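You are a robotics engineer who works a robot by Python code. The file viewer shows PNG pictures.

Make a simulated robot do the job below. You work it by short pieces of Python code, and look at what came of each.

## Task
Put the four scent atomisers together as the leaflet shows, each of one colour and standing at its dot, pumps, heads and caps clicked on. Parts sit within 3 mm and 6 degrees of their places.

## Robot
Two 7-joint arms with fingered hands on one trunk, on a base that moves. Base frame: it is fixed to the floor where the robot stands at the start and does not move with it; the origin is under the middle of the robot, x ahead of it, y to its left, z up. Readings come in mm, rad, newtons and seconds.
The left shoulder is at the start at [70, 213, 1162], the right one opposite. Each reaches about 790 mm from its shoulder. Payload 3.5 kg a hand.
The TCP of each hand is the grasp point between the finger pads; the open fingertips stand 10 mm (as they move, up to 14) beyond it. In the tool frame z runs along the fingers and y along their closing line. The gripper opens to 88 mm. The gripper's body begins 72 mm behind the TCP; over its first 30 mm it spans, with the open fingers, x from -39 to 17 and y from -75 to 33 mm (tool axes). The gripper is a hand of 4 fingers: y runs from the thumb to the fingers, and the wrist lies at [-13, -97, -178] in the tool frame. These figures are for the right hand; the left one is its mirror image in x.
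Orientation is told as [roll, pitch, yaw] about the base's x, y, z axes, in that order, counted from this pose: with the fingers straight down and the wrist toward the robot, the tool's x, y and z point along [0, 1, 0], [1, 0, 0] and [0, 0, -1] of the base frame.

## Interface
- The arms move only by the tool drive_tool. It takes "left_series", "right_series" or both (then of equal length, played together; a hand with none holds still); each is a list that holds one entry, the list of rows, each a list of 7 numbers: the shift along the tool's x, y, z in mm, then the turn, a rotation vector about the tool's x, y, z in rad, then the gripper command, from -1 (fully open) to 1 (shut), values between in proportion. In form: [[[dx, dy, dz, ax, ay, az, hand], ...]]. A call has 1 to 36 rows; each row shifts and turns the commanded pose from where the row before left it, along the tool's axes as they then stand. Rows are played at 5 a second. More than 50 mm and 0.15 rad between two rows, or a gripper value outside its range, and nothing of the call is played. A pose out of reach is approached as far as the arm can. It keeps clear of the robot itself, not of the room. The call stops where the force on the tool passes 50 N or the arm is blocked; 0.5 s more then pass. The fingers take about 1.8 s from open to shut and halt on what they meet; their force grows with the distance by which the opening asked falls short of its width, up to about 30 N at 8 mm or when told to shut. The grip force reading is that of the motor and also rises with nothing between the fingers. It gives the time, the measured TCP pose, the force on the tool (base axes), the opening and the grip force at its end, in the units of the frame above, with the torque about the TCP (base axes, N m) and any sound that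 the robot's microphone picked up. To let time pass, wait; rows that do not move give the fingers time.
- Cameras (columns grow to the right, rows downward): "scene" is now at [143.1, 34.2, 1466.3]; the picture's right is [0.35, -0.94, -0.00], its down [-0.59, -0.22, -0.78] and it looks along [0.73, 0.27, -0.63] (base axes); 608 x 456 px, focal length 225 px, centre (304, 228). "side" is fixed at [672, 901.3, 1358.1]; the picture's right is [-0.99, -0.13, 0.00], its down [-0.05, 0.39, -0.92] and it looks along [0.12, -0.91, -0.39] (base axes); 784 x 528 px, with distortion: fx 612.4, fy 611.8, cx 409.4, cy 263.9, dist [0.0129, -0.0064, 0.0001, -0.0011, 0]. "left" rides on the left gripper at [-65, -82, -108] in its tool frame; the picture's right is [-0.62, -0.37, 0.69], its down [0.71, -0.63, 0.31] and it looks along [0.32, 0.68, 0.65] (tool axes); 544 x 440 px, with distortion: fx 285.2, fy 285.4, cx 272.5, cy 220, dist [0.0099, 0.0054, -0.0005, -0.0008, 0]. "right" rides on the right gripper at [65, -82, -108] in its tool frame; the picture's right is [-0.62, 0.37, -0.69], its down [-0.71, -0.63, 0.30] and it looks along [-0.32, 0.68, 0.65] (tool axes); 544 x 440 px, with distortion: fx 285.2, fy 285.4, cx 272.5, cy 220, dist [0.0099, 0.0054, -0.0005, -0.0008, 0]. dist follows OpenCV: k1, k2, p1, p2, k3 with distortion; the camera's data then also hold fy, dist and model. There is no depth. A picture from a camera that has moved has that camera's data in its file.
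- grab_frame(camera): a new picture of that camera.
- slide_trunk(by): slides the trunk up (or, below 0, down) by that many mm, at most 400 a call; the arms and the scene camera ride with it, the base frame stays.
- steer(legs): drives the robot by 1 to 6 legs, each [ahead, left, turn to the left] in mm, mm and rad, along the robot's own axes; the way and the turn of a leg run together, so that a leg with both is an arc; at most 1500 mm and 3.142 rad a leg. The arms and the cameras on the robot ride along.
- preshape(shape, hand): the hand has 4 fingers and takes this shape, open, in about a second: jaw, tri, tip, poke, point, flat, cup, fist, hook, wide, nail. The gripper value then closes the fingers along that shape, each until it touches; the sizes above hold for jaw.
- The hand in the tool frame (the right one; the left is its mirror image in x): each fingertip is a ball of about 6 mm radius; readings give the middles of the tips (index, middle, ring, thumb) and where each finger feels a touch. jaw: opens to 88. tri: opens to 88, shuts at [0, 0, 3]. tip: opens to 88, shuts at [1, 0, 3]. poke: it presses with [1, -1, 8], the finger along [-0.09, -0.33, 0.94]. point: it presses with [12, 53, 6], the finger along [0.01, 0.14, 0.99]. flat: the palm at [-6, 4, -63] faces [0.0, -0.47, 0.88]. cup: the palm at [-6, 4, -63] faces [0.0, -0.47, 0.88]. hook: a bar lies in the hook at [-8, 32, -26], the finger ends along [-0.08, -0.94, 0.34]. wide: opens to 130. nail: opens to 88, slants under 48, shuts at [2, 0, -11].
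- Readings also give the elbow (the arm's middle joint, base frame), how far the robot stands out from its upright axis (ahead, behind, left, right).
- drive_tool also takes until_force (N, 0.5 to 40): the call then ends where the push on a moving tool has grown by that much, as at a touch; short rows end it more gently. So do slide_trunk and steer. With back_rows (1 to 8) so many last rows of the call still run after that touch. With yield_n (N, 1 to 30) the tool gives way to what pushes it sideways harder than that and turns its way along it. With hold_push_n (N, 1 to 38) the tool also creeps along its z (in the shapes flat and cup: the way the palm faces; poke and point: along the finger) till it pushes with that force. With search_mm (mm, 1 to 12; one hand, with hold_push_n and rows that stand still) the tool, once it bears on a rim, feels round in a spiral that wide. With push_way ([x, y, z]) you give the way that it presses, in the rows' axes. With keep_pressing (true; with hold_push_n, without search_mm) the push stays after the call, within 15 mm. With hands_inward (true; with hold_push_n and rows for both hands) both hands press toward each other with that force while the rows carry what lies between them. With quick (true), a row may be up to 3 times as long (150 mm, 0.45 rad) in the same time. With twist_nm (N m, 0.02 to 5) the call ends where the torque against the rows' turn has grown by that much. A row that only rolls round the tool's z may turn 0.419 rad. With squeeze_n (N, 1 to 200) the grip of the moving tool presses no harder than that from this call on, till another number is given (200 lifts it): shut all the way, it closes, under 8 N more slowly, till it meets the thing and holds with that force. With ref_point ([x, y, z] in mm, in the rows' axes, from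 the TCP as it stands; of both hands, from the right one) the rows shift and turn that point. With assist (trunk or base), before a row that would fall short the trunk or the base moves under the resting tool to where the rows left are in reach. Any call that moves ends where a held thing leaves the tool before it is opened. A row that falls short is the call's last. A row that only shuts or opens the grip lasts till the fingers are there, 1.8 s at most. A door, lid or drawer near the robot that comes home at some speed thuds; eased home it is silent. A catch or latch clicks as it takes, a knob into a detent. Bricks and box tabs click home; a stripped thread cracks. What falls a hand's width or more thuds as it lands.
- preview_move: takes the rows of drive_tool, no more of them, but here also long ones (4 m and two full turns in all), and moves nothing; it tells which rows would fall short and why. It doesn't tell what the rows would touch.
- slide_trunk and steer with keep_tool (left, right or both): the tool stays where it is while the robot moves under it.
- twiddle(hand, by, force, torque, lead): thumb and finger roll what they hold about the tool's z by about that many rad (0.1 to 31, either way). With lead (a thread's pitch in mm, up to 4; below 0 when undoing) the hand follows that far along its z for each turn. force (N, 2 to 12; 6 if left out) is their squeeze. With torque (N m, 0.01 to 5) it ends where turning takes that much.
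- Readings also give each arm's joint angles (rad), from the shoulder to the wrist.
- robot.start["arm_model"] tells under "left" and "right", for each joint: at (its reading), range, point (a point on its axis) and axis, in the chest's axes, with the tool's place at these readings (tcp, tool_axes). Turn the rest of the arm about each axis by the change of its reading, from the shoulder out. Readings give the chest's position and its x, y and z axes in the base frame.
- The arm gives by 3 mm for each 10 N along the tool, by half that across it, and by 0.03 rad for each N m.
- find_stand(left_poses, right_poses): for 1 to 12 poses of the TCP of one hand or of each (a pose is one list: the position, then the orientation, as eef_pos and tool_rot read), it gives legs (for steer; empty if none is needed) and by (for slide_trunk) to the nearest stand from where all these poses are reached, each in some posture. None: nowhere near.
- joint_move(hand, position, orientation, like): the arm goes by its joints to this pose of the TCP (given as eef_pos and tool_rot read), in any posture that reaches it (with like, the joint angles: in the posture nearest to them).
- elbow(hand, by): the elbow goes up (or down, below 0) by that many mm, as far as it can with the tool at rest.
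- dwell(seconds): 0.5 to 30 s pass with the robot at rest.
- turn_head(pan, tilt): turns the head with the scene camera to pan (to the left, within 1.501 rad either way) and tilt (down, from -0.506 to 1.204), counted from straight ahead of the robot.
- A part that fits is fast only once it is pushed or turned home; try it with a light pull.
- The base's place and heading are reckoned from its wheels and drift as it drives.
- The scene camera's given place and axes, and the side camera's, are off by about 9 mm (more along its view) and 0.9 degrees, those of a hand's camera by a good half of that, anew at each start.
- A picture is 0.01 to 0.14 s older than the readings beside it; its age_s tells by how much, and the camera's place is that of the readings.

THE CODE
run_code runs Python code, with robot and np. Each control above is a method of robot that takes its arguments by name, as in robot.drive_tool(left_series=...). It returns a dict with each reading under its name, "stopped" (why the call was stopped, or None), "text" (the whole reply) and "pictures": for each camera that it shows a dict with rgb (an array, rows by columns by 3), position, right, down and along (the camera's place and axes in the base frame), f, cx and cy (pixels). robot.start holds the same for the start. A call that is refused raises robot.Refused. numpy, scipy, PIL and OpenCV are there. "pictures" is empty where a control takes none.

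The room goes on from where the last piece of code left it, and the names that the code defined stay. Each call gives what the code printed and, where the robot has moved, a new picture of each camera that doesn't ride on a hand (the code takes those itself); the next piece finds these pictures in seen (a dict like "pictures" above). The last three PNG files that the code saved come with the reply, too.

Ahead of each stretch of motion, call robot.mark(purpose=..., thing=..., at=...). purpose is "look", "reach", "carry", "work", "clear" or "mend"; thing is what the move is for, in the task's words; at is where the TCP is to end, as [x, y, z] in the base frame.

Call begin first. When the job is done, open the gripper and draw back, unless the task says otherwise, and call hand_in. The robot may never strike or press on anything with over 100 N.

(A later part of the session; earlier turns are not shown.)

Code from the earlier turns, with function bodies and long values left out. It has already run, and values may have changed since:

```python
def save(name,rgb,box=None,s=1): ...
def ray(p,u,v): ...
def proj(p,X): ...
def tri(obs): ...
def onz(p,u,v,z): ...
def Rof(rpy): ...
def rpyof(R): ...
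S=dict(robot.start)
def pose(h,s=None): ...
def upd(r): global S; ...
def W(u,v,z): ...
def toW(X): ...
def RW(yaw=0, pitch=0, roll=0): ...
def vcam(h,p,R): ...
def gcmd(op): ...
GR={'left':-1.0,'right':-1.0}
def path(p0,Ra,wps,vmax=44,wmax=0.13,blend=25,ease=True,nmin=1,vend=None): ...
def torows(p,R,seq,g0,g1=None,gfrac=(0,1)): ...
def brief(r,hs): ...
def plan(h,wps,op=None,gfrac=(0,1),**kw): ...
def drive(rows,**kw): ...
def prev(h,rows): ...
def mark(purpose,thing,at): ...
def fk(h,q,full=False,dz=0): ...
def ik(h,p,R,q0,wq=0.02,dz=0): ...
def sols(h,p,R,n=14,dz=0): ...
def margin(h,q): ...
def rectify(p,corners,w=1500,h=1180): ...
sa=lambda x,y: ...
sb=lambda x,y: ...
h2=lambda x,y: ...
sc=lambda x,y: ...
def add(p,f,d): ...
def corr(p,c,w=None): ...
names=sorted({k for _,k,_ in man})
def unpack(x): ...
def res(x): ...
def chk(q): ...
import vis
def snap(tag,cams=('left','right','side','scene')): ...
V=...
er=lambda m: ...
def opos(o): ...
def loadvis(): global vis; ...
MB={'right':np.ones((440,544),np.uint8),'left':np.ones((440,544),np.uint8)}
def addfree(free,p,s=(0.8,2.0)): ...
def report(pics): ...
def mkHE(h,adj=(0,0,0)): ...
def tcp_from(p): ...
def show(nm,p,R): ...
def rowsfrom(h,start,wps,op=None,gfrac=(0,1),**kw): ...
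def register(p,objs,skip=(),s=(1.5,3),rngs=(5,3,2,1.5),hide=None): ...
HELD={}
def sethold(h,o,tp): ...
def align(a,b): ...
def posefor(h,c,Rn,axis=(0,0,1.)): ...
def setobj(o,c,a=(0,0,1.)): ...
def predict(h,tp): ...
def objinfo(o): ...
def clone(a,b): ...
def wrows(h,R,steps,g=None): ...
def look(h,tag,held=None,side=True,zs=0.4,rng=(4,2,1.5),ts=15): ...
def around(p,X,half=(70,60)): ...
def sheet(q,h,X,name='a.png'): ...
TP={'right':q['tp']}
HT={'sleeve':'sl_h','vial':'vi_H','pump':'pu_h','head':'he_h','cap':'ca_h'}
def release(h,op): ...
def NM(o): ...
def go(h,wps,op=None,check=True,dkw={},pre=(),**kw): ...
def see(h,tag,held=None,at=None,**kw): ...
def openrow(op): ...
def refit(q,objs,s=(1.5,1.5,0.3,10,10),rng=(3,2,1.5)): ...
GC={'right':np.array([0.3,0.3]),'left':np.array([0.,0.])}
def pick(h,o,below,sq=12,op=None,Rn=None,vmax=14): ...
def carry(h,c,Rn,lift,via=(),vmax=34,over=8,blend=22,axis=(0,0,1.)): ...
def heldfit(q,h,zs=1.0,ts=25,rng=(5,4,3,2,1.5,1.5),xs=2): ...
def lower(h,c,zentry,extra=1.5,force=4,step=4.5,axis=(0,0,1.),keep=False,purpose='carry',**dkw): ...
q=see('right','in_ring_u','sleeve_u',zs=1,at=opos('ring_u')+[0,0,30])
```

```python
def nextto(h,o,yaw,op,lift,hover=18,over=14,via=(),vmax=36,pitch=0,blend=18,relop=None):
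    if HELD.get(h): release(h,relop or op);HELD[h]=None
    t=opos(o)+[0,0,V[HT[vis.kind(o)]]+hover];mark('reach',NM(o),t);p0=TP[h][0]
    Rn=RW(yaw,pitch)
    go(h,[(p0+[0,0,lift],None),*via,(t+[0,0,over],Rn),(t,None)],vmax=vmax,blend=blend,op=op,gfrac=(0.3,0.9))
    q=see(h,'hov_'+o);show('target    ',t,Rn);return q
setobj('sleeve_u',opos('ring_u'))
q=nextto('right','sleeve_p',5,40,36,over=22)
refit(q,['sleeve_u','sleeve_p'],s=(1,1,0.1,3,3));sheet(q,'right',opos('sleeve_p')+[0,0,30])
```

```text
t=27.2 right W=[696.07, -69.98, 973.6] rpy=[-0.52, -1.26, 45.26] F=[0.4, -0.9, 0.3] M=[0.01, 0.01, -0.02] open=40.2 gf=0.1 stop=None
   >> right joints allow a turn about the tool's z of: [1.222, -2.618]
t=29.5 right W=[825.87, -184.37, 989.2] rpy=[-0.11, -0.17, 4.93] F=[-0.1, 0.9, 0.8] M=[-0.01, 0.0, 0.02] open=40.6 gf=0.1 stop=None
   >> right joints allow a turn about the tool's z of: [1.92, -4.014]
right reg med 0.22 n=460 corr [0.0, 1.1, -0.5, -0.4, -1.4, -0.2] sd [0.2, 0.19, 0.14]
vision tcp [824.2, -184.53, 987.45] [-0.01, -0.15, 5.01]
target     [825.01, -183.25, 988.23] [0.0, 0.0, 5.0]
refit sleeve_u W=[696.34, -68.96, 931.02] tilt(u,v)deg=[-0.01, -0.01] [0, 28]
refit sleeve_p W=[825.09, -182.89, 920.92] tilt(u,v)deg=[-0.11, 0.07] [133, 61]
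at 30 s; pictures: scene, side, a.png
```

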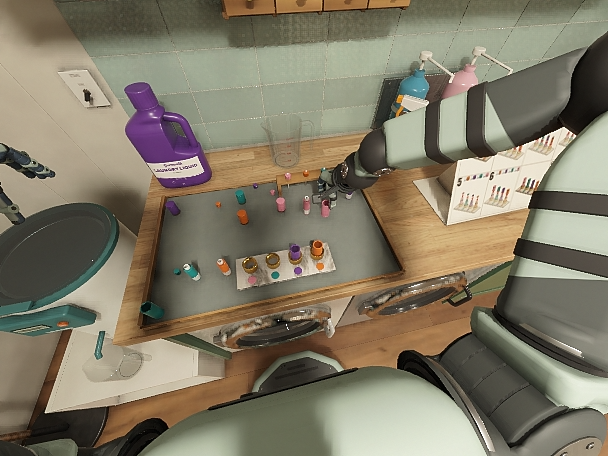

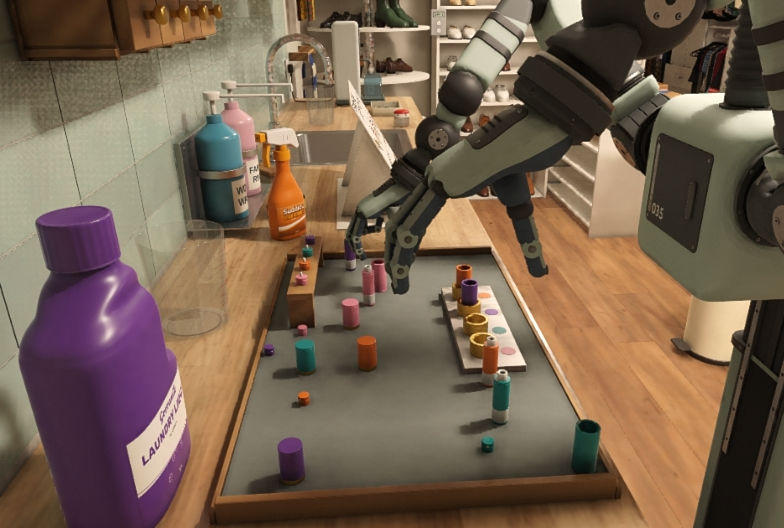

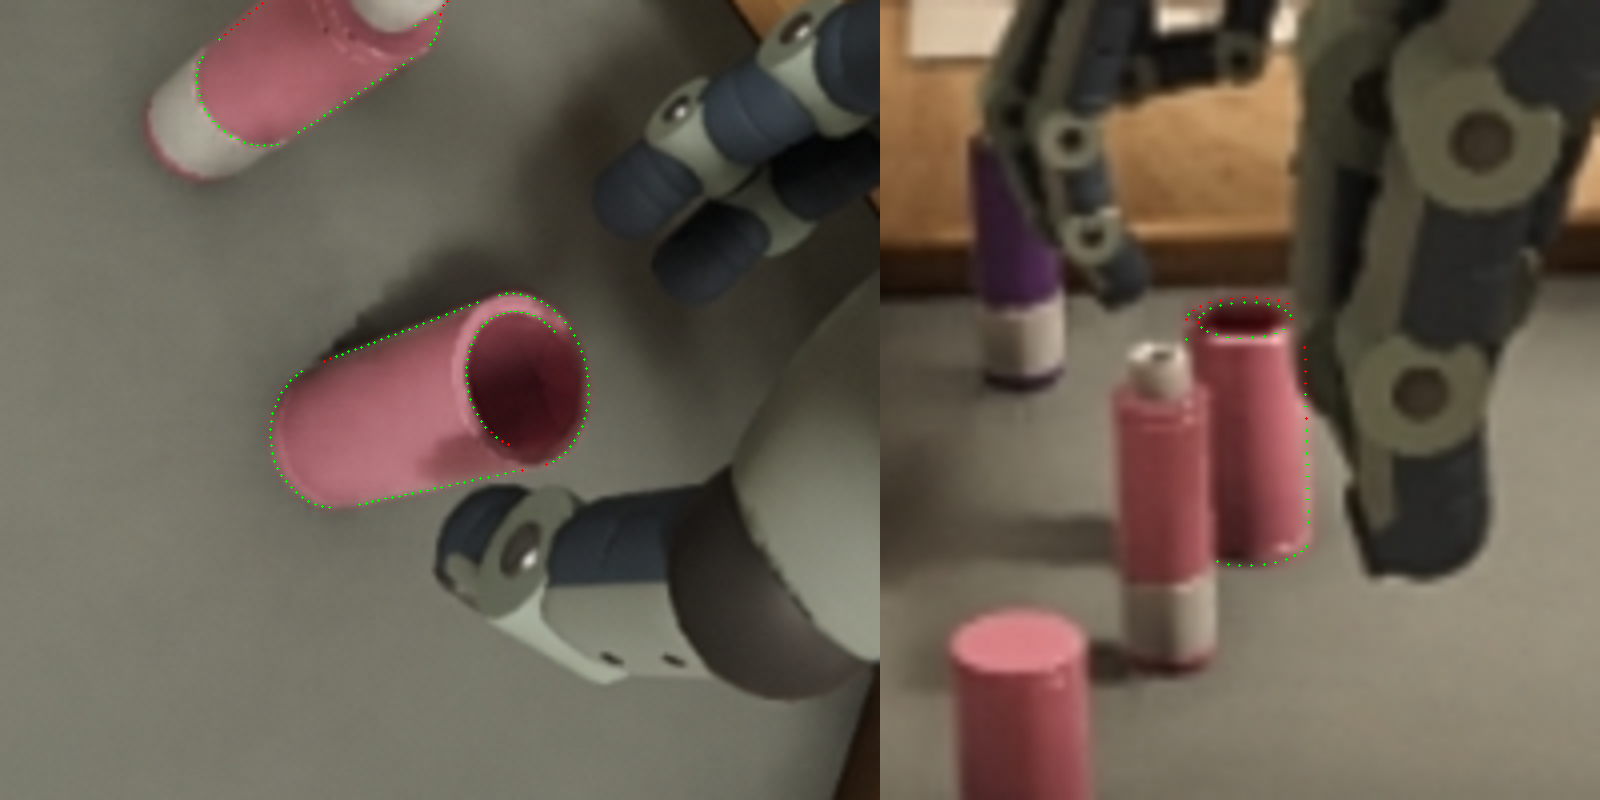

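```python
import inspect
def pick(h,o,below,sq=12,op=None,Rn=None,vmax=14,zs=0.2):
    c,Ro=vis.opose(o,V);Rn=TP[h][1] if Rn is None else Rn
    t=c+Ro[:,2]*(V[HT[vis.kind(o)]]-below)-Rn[:,:2]@GC[h]
    mark('reach',NM(o),t)
    p0=TP[h][0];mid=np.r_[t[:2],p0[2]-min(6,(p0[2]-t[2])/3)]
    rows=rowsfrom(h,TP[h],[(mid,Rn),(t,None)],op=op,vmax=vmax,blend=4,nmin=3)
    rows+=[[0,0,0,0,0,0,rows[-1][6]],[0,0,0,0,0,0,1.0],[0,0,0,0,0,0,1.0]]
    r=drive({h:rows},squeeze_n=sq);TP[h]=(t,Rn)
    HELD[h]=None
    q=snap('grip_'+o,(h,'side'));q['G']=register(q[h],names,[o]);TP[h]=q['tp']=tcp_from(q[h]);show('vision tcp',*TP[h]);show('target    ',t,Rn)
    fr={(o,i):(V.get((o,i),0.),(1.5,1.5,zs,15,15)[i]) for i in range(5)}
    G2,sd,med=vis.fit(V,[(q[h],[o],names),(q['side'],[o],names)],fr,rngs=(4,3,2,1.5));q['G']+=G2
    print('moved',np.round(toW(opos(o)-c),2).tolist(),objinfo(o),S[h+'_fingertips']);sethold(h,o,TP[h])
    return q
def look(h,tag,held=None,side=True,zs=0.5,rng=(5,4,3,2,1.5,1.5),ts=20):
    q=snap(tag,(h,'side') if side else (h,))
    if held: predict(h,pose(h))
    q['G']=register(q[h],names,[held] if held else []);q['tp']=tcp_from(q[h]);show('vision tcp',*q['tp'])
    if held:
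        predict(h,q['tp']);print('pred',objinfo(held));heldfit(q,h,zs,ts,rng)
    return q
q=pick('right','sleeve_p',8,op=34,Rn=RW(5))
assert 15<S['right_opening']<25
q=carry('right',opos('ring_p')+[0,0,V['ri_h']+6],RW(30),lift=58,over=18,vmax=40)
```

```text
t=32.0 right W=[825.41, -183.24, 963.7] rpy=[-0.11, -0.17, 4.93] F=[-0.3, -0.5, 0.4] M=[0.01, 0.0, -0.04] open=18.9 gf=8.8 stop=None
   >> right joints allow a turn about the tool's z of: [2.094, -4.014]
    right_touch [[4.7, 12.1, 2.9], [-5.3, 11.9, 2.7], None, [1.0, -9.9, 1.9]]
right reg med 0.25 n=358 corr [0.2, 0.5, -0.5, -0.4, -0.1, -1.3] sd [0.17, 0.16, 0.14]
vision tcp [824.7, -182.39, 963.19] [-0.08, -0.23, 4.96]
target     [824.74, -183.16, 962.21] [0.0, 0.0, 5.0]
moved [0.29, 0.66, 0.08] sleeve_p W=[825.38, -182.23, 921.0] tilt(u,v)deg=[1.05, -0.29] [[7.0, 15.3, 3.1], [-6.8, 16.2, 2.8], [-20.9, -5.6, -48.8], [0.6, -15.5, 1.5]]
held sleeve_p origin in tool [0.16, 0.53, 42.19] tilt deg [-0.46, 1.25]
t=34.6 right W=[694.7, 43.82, 998.8] rpy=[-0.52, -0.74, 30.02] F=[1.2, -0.1, 0.0] M=[-0.01, -0.03, 0.01] open=16.9 gf=11.9 stop=None
   >> right joints allow a turn about the tool's z of: [0.349, -2.793]
    right_touch [[5.2, 11.0, 3.7], [-5.9, 12.0, 2.7], None, [0.3, -10.4, 2.4]]
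target     [695.28, 42.61, 998.46] [-0.46, -1.25, 30.01]
right reg med 0.22 n=691 corr [1.3, -1.2, 0.8, 0.2, -1.0, 0.2] sd [0.12, 0.12, 0.06]
vision tcp [695.56, 44.23, 997.96] [-0.46, -0.82, 30.13]
pred sleeve_p W=[696.62, 44.65, 955.77] tilt(u,v)deg=[0.38, 0.21]
fit  sleeve_p W=[696.67, 43.75, 955.7] tilt(u,v)deg=[0.76, 0.98] med 0.17 [97, 47] sd [0.15, 0.12, 0.17, 3.29, 3.97]
off target [0.04, 0.57, -0.59]
at 35 s; pictures: scene, side, a.png
```

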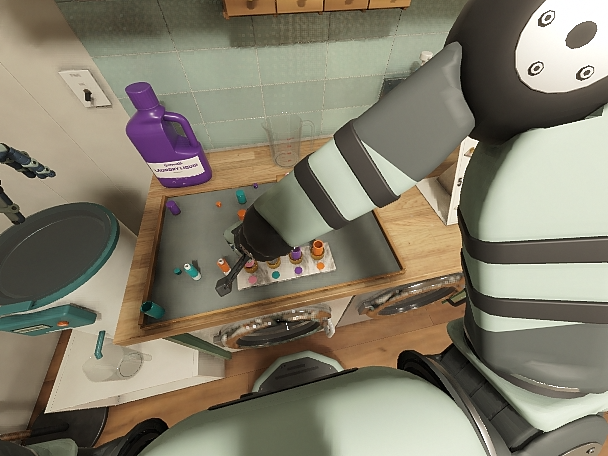

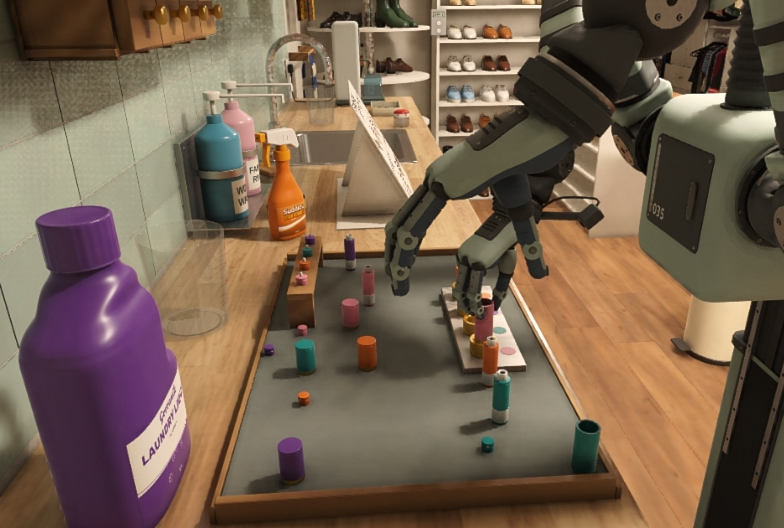

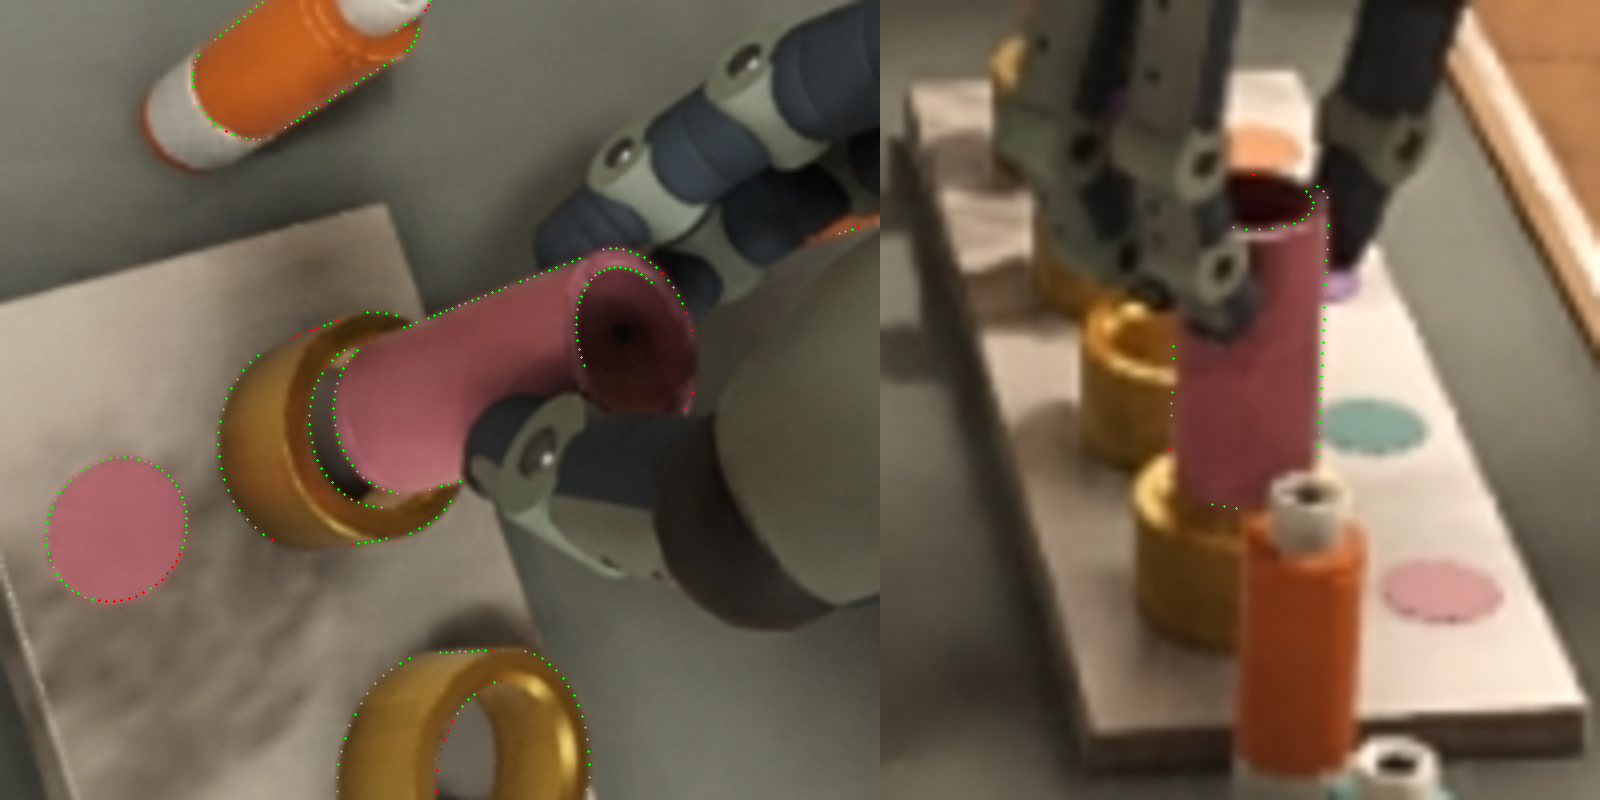

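```python
lower('right',opos('ring_p'),opos('ring_p')[2]+V['ri_h']+2)
q=see('right','in_ring_p','sleeve_p',zs=1,at=opos('ring_p')+[0,0,30])
dz=opos('sleeve_p')[2]-V['zplate'];print('height over floor',dz)
assert abs(dz)<1.5
setobj('sleeve_p',opos('ring_p'))
q=nextto('right','sleeve_t',50,40,40,over=24,vmax=42)
refit(q,['sleeve_p','sleeve_t'],s=(1,1,0.1,3,3));sheet(q,'right',opos('sleeve_t')+[0,0,30],'b.png');save('c.png',q['right']['rgb'],s=2)
```

```text
held sleeve_p origin in tool [-0.64, 0.11, 42.27] tilt deg [0.01, 1.96]
t=36.5 right W=[694.69, 42.89, 973.6] rpy=[-0.06, -1.83, 30.08] F=[-1.1, 1.6, 2.8] M=[0.01, -0.01, -0.03] open=17.0 gf=11.7 stop=None
   >> right joints allow a turn about the tool's z of: [0.175, -2.618]
    right_touch [[4.7, 10.4, 3.3], [-5.9, 10.8, 3.9], None, [-0.4, -10.4, 1.5]]
right reg med 0.22 n=677 corr [0.1, -1.7, 0.6, 0.4, 1.1, 1.2] sd [0.1, 0.1, 0.05]
vision tcp [695.77, 42.04, 973.13] [-0.03, -1.85, 30.07]
pred sleeve_p W=[697.38, 42.21, 930.89] tilt(u,v)deg=[0.08, 0.09]
fit  sleeve_p W=[697.55, 42.53, 931.34] tilt(u,v)deg=[-0.41, -0.39] med 0.18 [56, 9] sd [0.49, 0.5, 0.27, 11.38, 10.21]
height over floor 0.3214125609695202
t=38.0 right W=[696.47, 41.67, 973.4] rpy=[-0.17, -1.66, 30.14] F=[0.2, -0.9, 0.5] M=[0.0, -0.01, 0.0] open=40.0 gf=0.1 stop=None
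   >> right joints allow a turn about the tool's z of: [0.175, -2.618]
right hand would fall short: row 7, 8 (row 7: the arm would meet the robot's body; short by 12.0 mm and 0.017 rad; no clear posture reaches the last pose from here; it does with the base 71.0 mm ahead and 71.0 to the left; it does with the tool turned by [0.122, 0.227, 0.0] rad about the base axes; with assist the robot looks for a place from which the rows are in reach)
right fingertips at the last pose, as now bent (base frame): [[567.0, 414.0, 985.0], [580.0, 407.0, 985.0], [577.0, 372.0, 1035.0], [550.0, 364.0, 986.0]]
Traceback (most recent call last):
  File "code31", line 7, in <module>
    q=nextto('right','sleeve_t',50,40,40,over=24,vmax=42)
  File "code29", line 6, in nextto
    go(h,[(p0+[0,0,lift],None),*via,(t+[0,0,over],Rn),(t,None)],vmax=vmax,blend=blend,op=op,gfrac=(0.3,0.9))
    ~~^^^^^^^^^^^^^^^^^^^^^^^^^^^^^^^^^^^^^^^^^^^^^^^^^^^^^^^^^^^^^^^^^^^^^^^^^^^^^^^^^^^^^^^^^^^^^^^^^^^^^^
  File "code25", line 15, in go
    if 'short' in r['text']: print(r['text']);raise RuntimeError('would fall short')
                                              ^^^^^^^^^^^^^^^^^^^^^^^^^^^^^^^^^^^^^^
RuntimeError: would fall short
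at 38 s; pictures: scene, side, a.png
```

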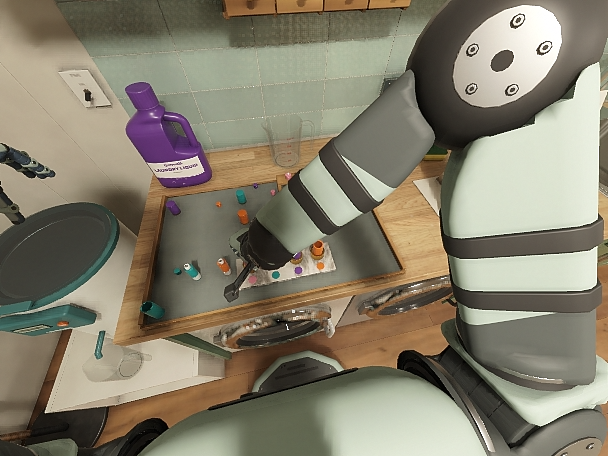

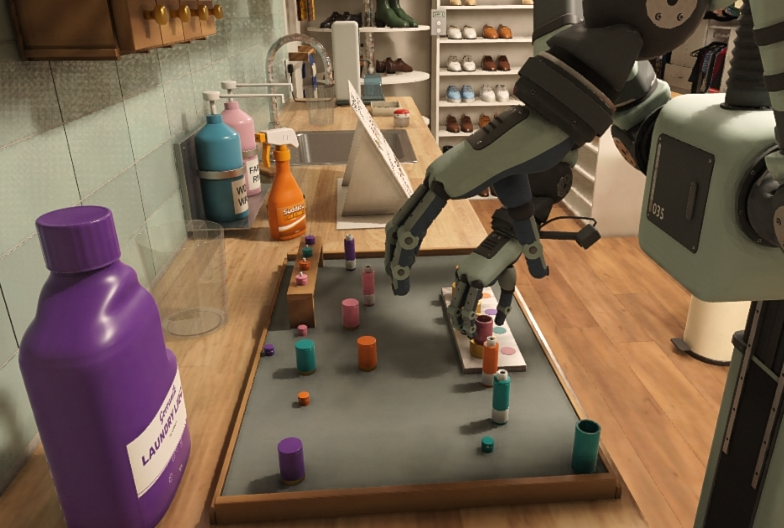

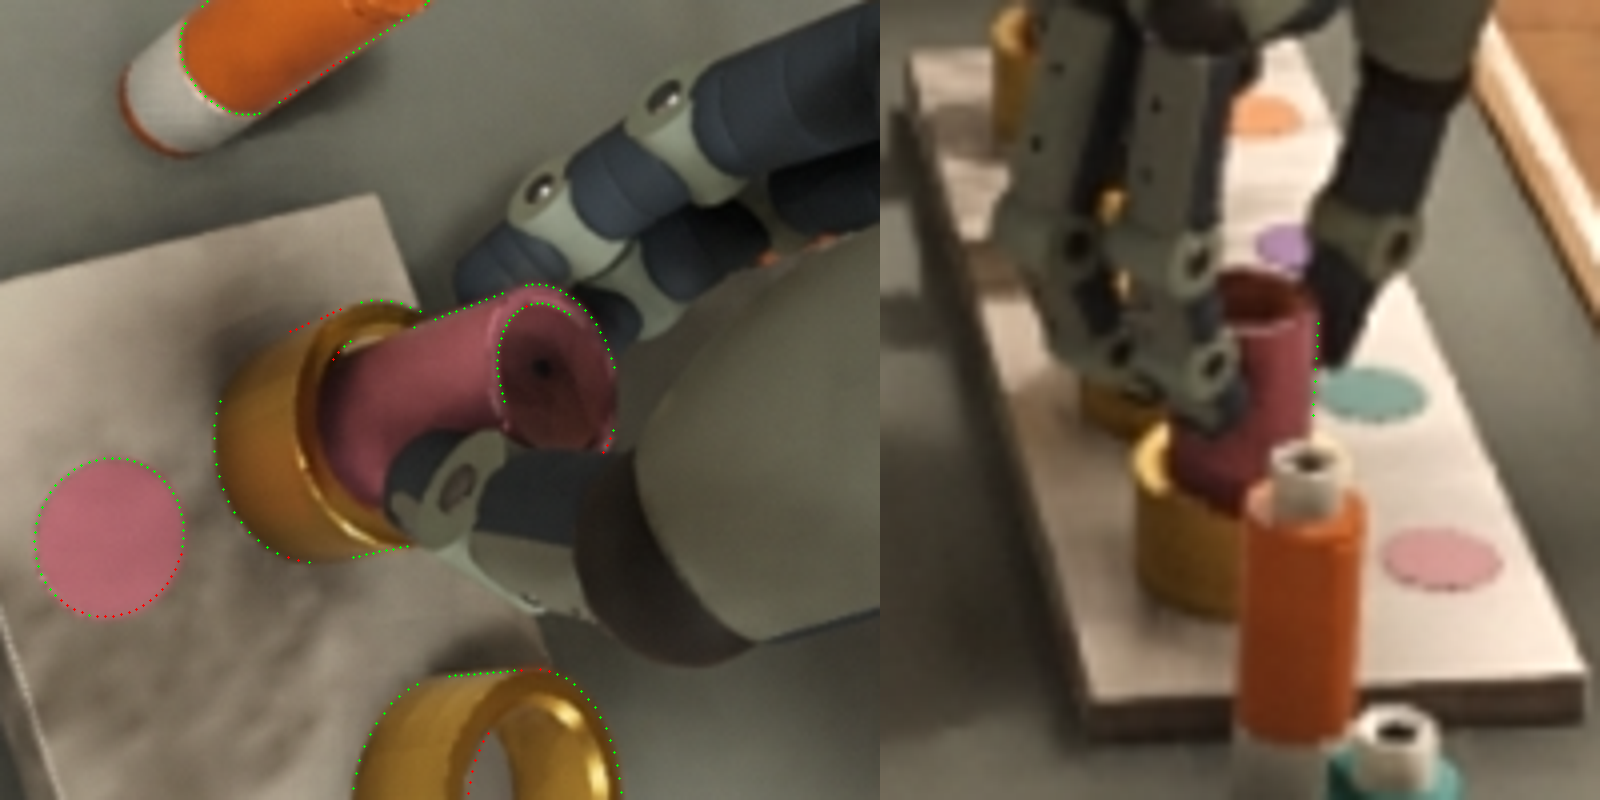

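```python
t=opos('sleeve_t')+[0,0,V['sl_h']+18];p0=TP['right'][0]
for yaw in(65,75,85):
    rows=rowsfrom('right',TP['right'],[(p0+[0,0,40],None),(t+[0,0,24],RW(yaw)),(t-[0,0,26],None)])
    print('R',yaw,robot.preview_move(right_series=[rows])['text'].split('\n')[0][:230])
for yaw in(-20,-45,-60,-75):
    rows=rowsfrom('left',pose('left'),[(t+[0,0,34],RW(yaw)),(t-[0,0,26],None)])
    print('L',yaw,robot.preview_move(left_series=[rows])['text'].split('\n')[0][:230])
```

```text
R 65 every row is in reach
R 75 every row is in reach
R 85 every row is in reach
L -20 left hand would fall short: row 6, 7, 8, 9 (row 6: the arm would meet the robot's body; short by 34.0 mm and 0.052 rad; the last pose is in reach with the trunk moved by -200.0 mm; with assist the robot looks for a place from whic
L -45 every row is in reach
L -60 every row is in reach
L -75 every row is in reach
at 38 s; pictures: scene, side
```

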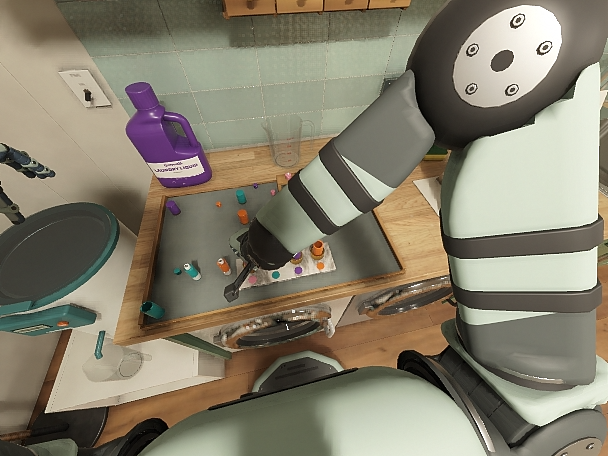

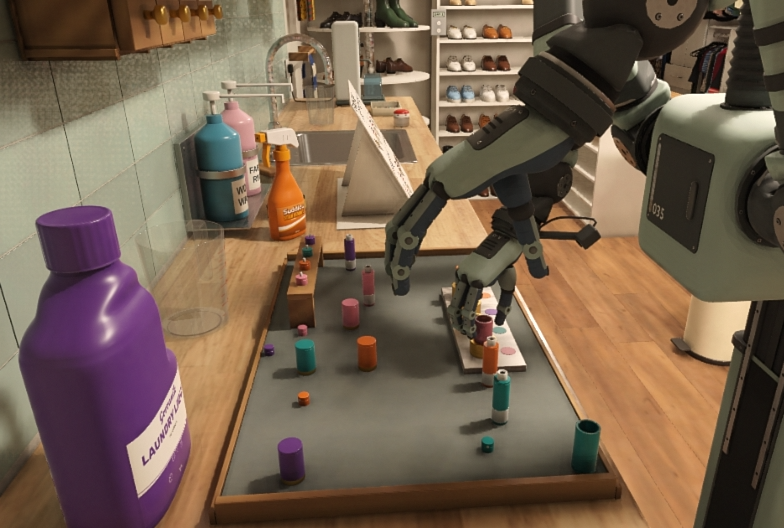

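```python
q=nextto('right','sleeve_t',72,40,42,over=26,vmax=42)
refit(q,['sleeve_p','sleeve_t'],s=(1,1,0.1,3,3));sheet(q,'right',opos('sleeve_t')+[0,0,30],'b.png');save('c.png',q['right']['rgb'],s=2)
```

```text
t=41.0 right W=[634.59, 253.5, 987.1] rpy=[-0.11, -0.06, 72.14] F=[0.4, 0.1, 0.1] M=[0.01, -0.03, -0.01] open=39.7 gf=0.0 stop=None
   >> right joints allow a turn about the tool's z of: [0.0, -0.698]
right reg med 0.12 n=137 corr [2.3, 0.8, 2.2, 1.0, -0.4, -0.6] sd [0.27, 0.37, 0.55]
vision tcp [636.43, 254.71, 986.63] [-0.07, 0.01, 72.17]
target     [633.57, 254.69, 988.23] [0.0, 0.0, 72.0]
refit sleeve_p W=[696.87, 43.05, 931.02] tilt(u,v)deg=[-0.01, -0.0] [0, 19]
refit sleeve_t W=[633.41, 254.74, 920.94] tilt(u,v)deg=[-0.02, -0.0] [45, 13]
at 41 s; pictures: scene, side, b.png, c.png
```

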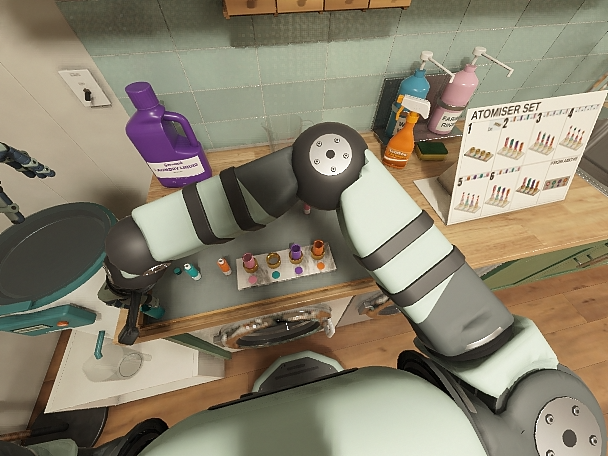

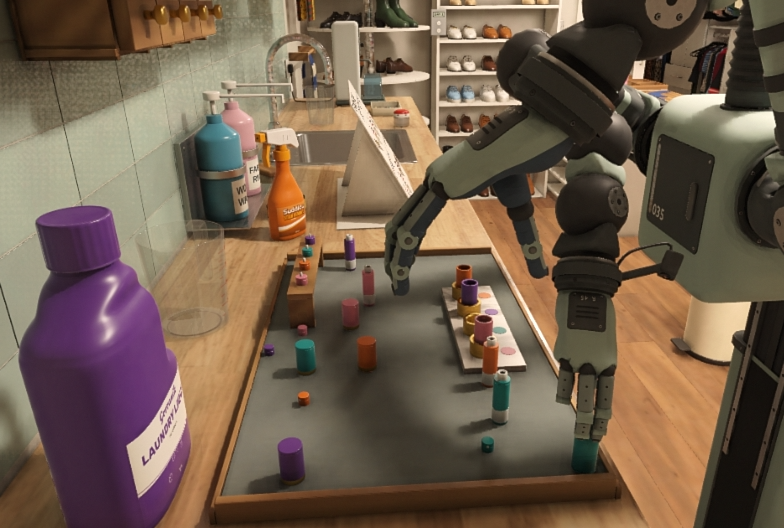

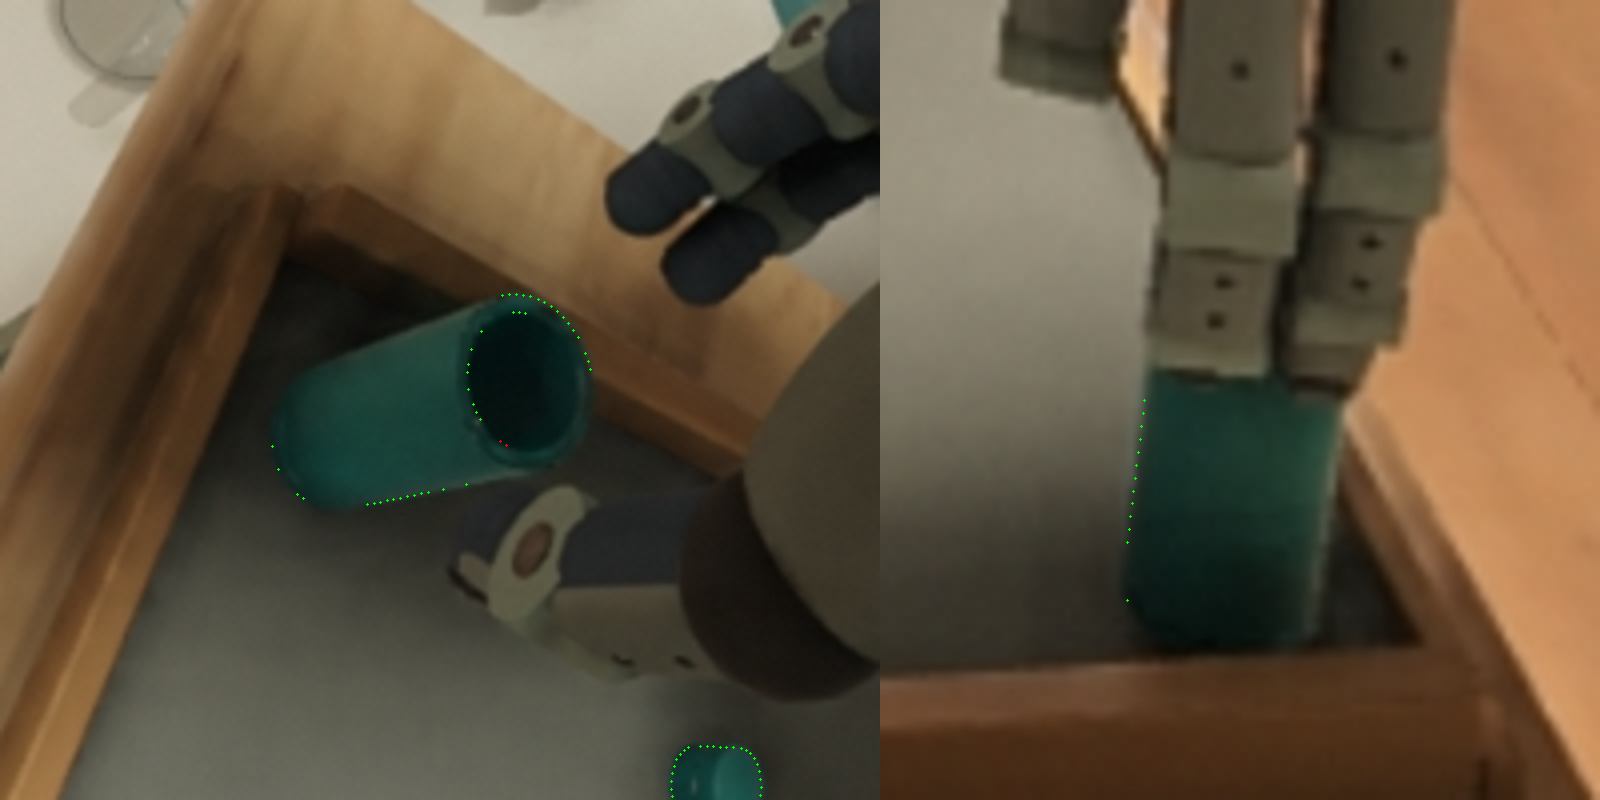

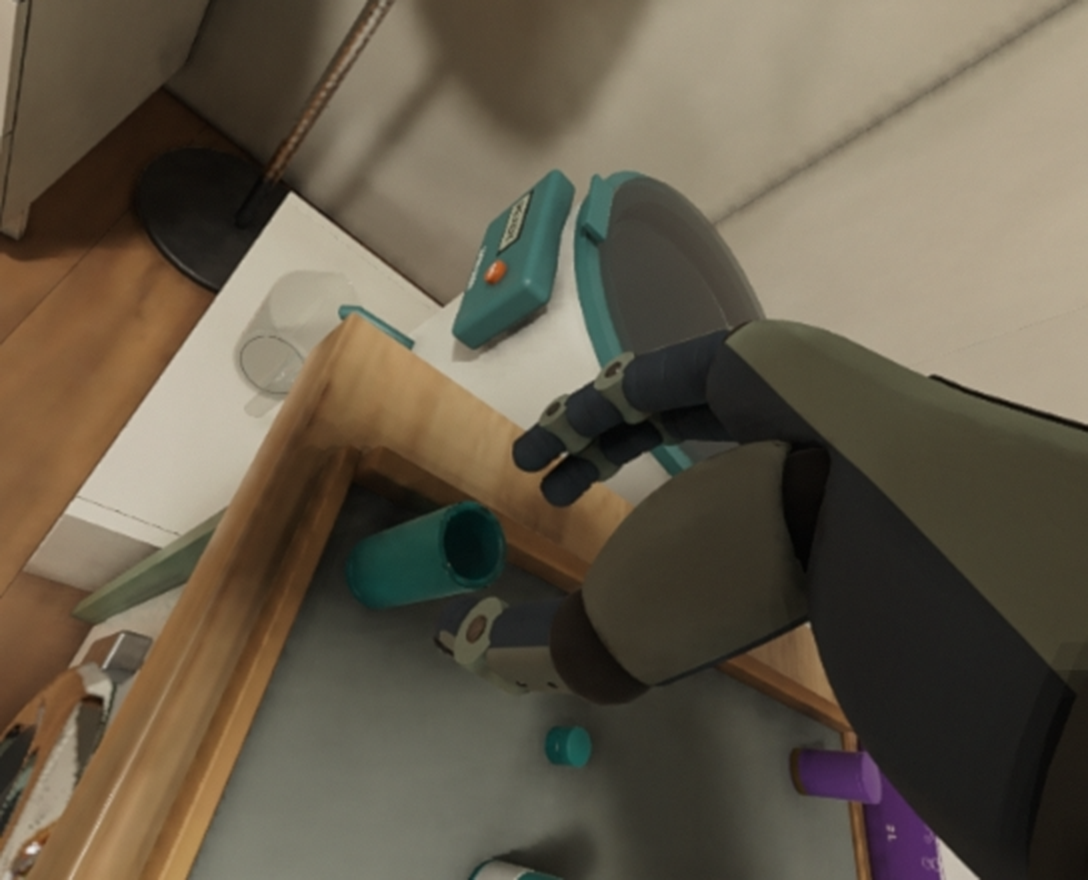

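```python
vis.HUE['t']=(165,38,0.25)
refit(q,['sleeve_t'],s=(1,1,0.1,3,3));show('tcp',*TP['right'])
from PIL import ImageDraw
def tipsov(p,h,tp,s=3,box=None,G=()):
    im=vis.overlay(p,V,G,box,s);d=ImageDraw.Draw(im);t,R=tp;cp=vis.campose(p,V);b=box or (0,0)
    for f in p['S'][h+'_fingertips']:
        Xw=t+R@np.array(f);x,y=vis.pj(p,cp,Xw)[0];rr=6*p['f']/((Xw-cp[0])@cp[1])[2]*s
        x=(x-b[0]+.5)*s;y=(y-b[1]+.5)*s;d.ellipse([x-rr,y-rr,x+rr,y+rr],outline=(255,255,0))
    return im
tipsov(q['side'],'right',TP['right'],8,(530,360,640,490),q['G']).save('a.png')
tipsov(q['right'],'right',TP['right'],4,(150,170,400,420),q['G']).save('b.png')
```

```text
refit sleeve_t W=[633.43, 254.63, 920.95] tilt(u,v)deg=[-0.02, -0.03] [77, 20]
tcp [636.45, 254.77, 986.41] [-0.12, 0.03, 72.16]
at 41 s; pictures: a.png, b.png
```

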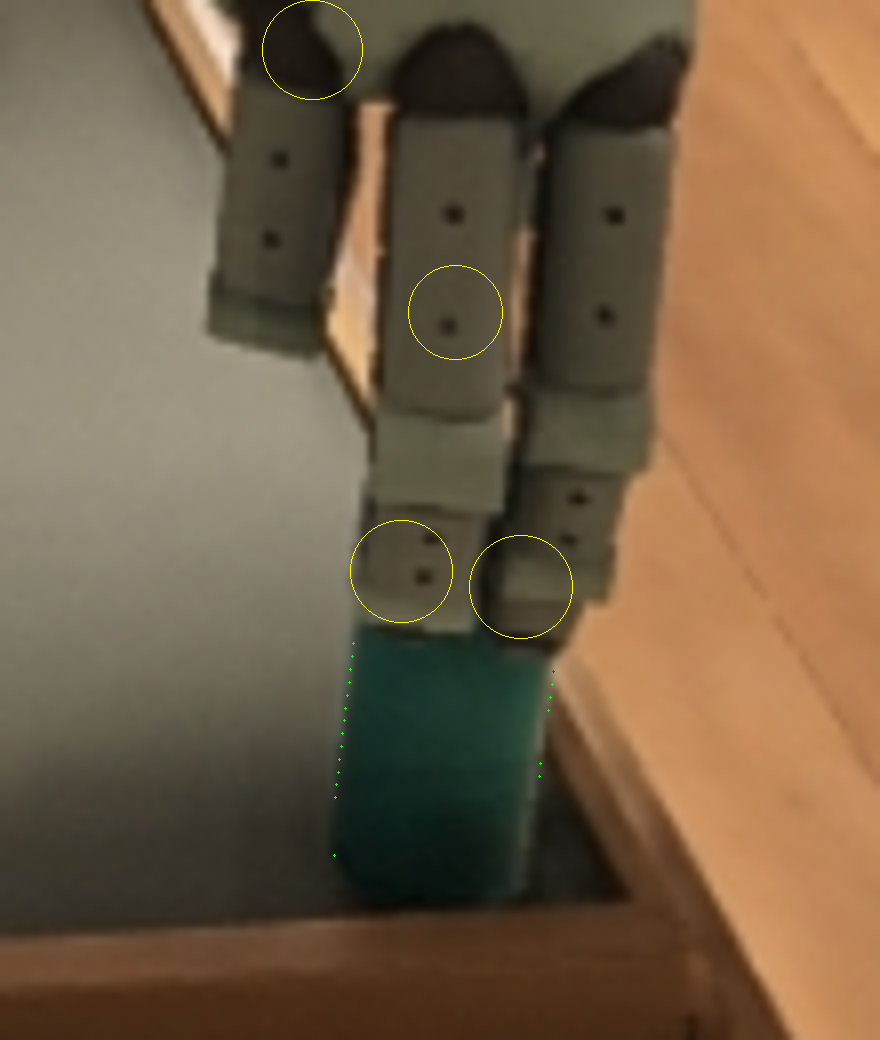

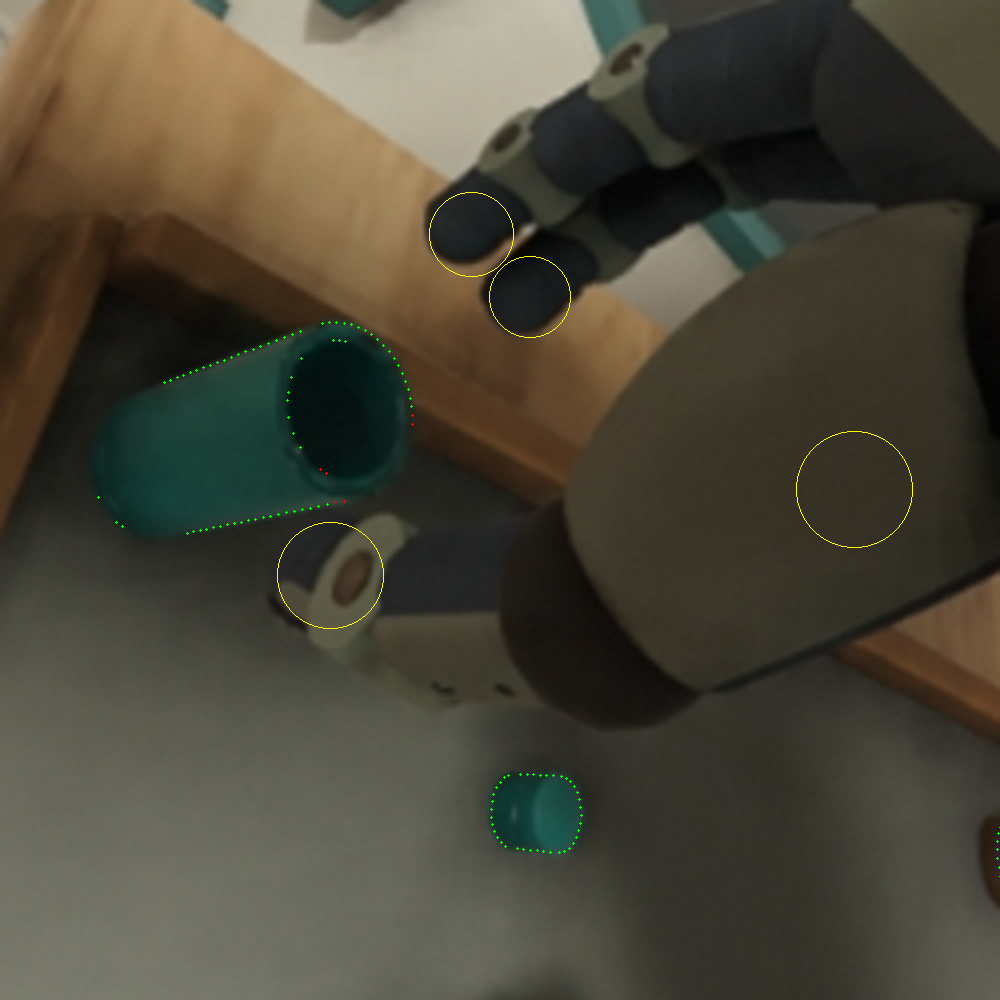

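```python
def handpts(h,op):
    a=op/2+6;m=1 if h=='right' else -1;P_=[]
    def cap(pts):
        for (p1,r1),(p2,r2) in zip(pts[:-1],pts[1:]):
            for f in np.linspace(0,1,5): P_.append([*(np.array(p1)*(1-f)+np.array(p2)*f),r1*(1-f)+r2*f])
    for x,x2 in((7,10),(-7,-9)): cap([((x,a,3.5),6.5),((x,a+7,-11),7.5),((x2,a*0.7+20,-33),9),((x2,a*.2+18,-70),10)])
    cap([((-28,20,-70),9),((-27,28,-42),9),((-21,-6,-46),7)])
    cap([((0,-a,3),6.5),((0,-a-7,-11),8),((0,-a*.7-15,-45),10),((0,-35,-75),16)])
    P_=np.array(P_);P_[:,0]*=m;return P_
def cyl_dist(X,o):
    c,R=vis.opose(o,V);L=(X-c)@R;best=np.full(len(X),1e9)
    for r,a,b in vis.SOLID[vis.kind(o)]:
        dr=np.hypot(L[:,0],L[:,1])-V[r];dz=np.maximum(V[a]-L[:,2],L[:,2]-V[b])
        best=np.minimum(best,np.hypot(np.maximum(dr,0),np.maximum(dz,0))+np.minimum(np.maximum(dr,dz),0))
    return best
def clearance(h,start,rows,op0=None,skip=()):
    p,R=start;H=HELD.get(h);out={};op=S[h+'_opening'] if op0 is None else op0
    for i,rw in enumerate(rows):
        for k in range(4):
            q_=p+R@np.array(rw[:3])*(k+1)/4;Rq=R@vis.rv(np.array(rw[3:6])*(k+1)/4)
            o_=op if (H or rw[6]>0.95) else (1-rw[6])*44
            hp=handpts(h,o_);X=q_+hp[:,:3]@Rq.T;rad=hp[:,3]
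            if H:
                kd=vis.kind(H['o']);c=q_+Rq@H['c'];a=Rq@H['a'];e1=np.cross(a,[1,0,0.]);e1/=np.linalg.norm(e1);e2=np.cross(a,e1);ph=np.linspace(0,6.283,12,endpoint=False)
                for r,z0,z1 in vis.SOLID[kd]:
                    for z in np.linspace(V[z0],V[z1],4):
                        X=np.r_[X,c+a*z+V[r]*(np.outer(np.cos(ph),e1)+np.outer(np.sin(ph),e2))];rad=np.r_[rad,np.zeros(12)]
            for o in names:
                if vis.kind(o)=='dot' or (H and o==H['o']) or o in skip or np.linalg.norm(opos(o)[:2]-q_[:2])>90: continue
                d=float((cyl_dist(X,o)-rad).min())
                if d<out.get(o,(1e9,))[0]: out[o]=(round(d,1),i+1)
        p=p+R@np.array(rw[:3]);R=R@vis.rv(rw[3:6])
    return sorted([(v[0],o,v[1]) for o,v in out.items()])
def go(h,wps,op=None,check=True,dkw={},minclear=3.0,skip=(),**kw):
    rows=rowsfrom(h,TP[h],wps,op=op,**kw)
    cl=clearance(h,TP[h],rows,skip=skip);print('clear',cl[:4])
    if cl and cl[0][0]<minclear: raise RuntimeError('too close')
    if check:
        r=robot.preview_move(**{h+'_series':[rows]})
        if 'short' in r['text']: print(r['text']);raise RuntimeError('would fall short')
    r=drive({h:rows},**dkw);TP[h]=(np.array(wps[-1][0],float),[w[1] for w in [(0,TP[h][1])]+list(wps) if w[1] is not None][-1]);return r
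q=pick('right','sleeve_t',8,op=34,Rn=RW(72))
assert 15<S['right_opening']<25
q=carry('right',opos('ring_t')+[0,0,V['ri_h']+6],RW(38),lift=72,over=40,vmax=42,blend=24)
```

```text
t=43.2 right W=[631.75, 254.55, 964.7] rpy=[-0.11, 0.06, 72.14] F=[0.3, 1.1, -0.6] M=[0.0, -0.01, 0.01] open=15.1 gf=8.8 stop=None
   >> right joints allow a turn about the tool's z of: [0.0, -0.698]
    right_touch [[5.6, 8.8, 3.6], [-6.4, 11.2, 4.7], None, [0.6, -11.9, 2.5]]
right reg med 0.19 n=38 corr [2.4, -0.2, 1.0, 1.6, -1.3, -0.5] sd [0.53, 0.82, 1.17]
vision tcp [631.42, 255.2, 964.05] [-0.11, -0.02, 72.08]
target     [633.61, 254.23, 962.25] [0.0, 0.0, 72.0]
moved [0.76, 0.56, -0.02] sleeve_t W=[634.19, 255.2, 920.93] tilt(u,v)deg=[-0.32, 0.1] [[7.1, 11.7, 3.5], [-7.7, 13.9, 3.9], [-21.6, -6.0, -48.8], [0.1, -16.3, 1.4]]
held sleeve_t origin in tool [-2.56, 0.83, 43.12] tilt deg [0.23, 0.02]
clear [(6.0, 'ring_t', 12), (15.1, 'sleeve_p', 8), (15.5, 'vial_o', 7), (27.8, 'ring_u', 12)]
t=46.1 right W=[692.88, -12.36, 999.4] rpy=[0.34, 0.0, 37.82] F=[-0.2, 0.1, -0.3] M=[0.01, 0.02, 0.01] open=14.5 gf=7.8 stop=None
   >> right joints allow a turn about the tool's z of: [1.396, -2.793]
    right_touch [[4.4, 9.0, 2.7], [-6.4, 11.0, 3.8], None, [-0.8, -11.8, 3.4]]
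target     [694.16, -11.53, 999.43] [0.23, -0.02, 38.0]
right reg med 0.24 n=894 corr [0.5, -1.3, 1.0, -0.4, 1.7, -0.0] sd [0.12, 0.12, 0.06]
vision tcp [693.8, -11.82, 996.87] [0.31, -0.02, 37.79]
pred sleeve_t W=[695.9, -13.14, 953.73] tilt(u,v)deg=[0.04, -0.06]
fit  sleeve_t W=[693.49, -12.47, 954.11] tilt(u,v)deg=[2.49, -1.81] med 0.21 [61, 40] sd [0.15, 0.15, 0.21, 4.24, 4.97]
off target [-2.81, 0.41, -2.18]
at 46 s; pictures: scene, side, a.png
```

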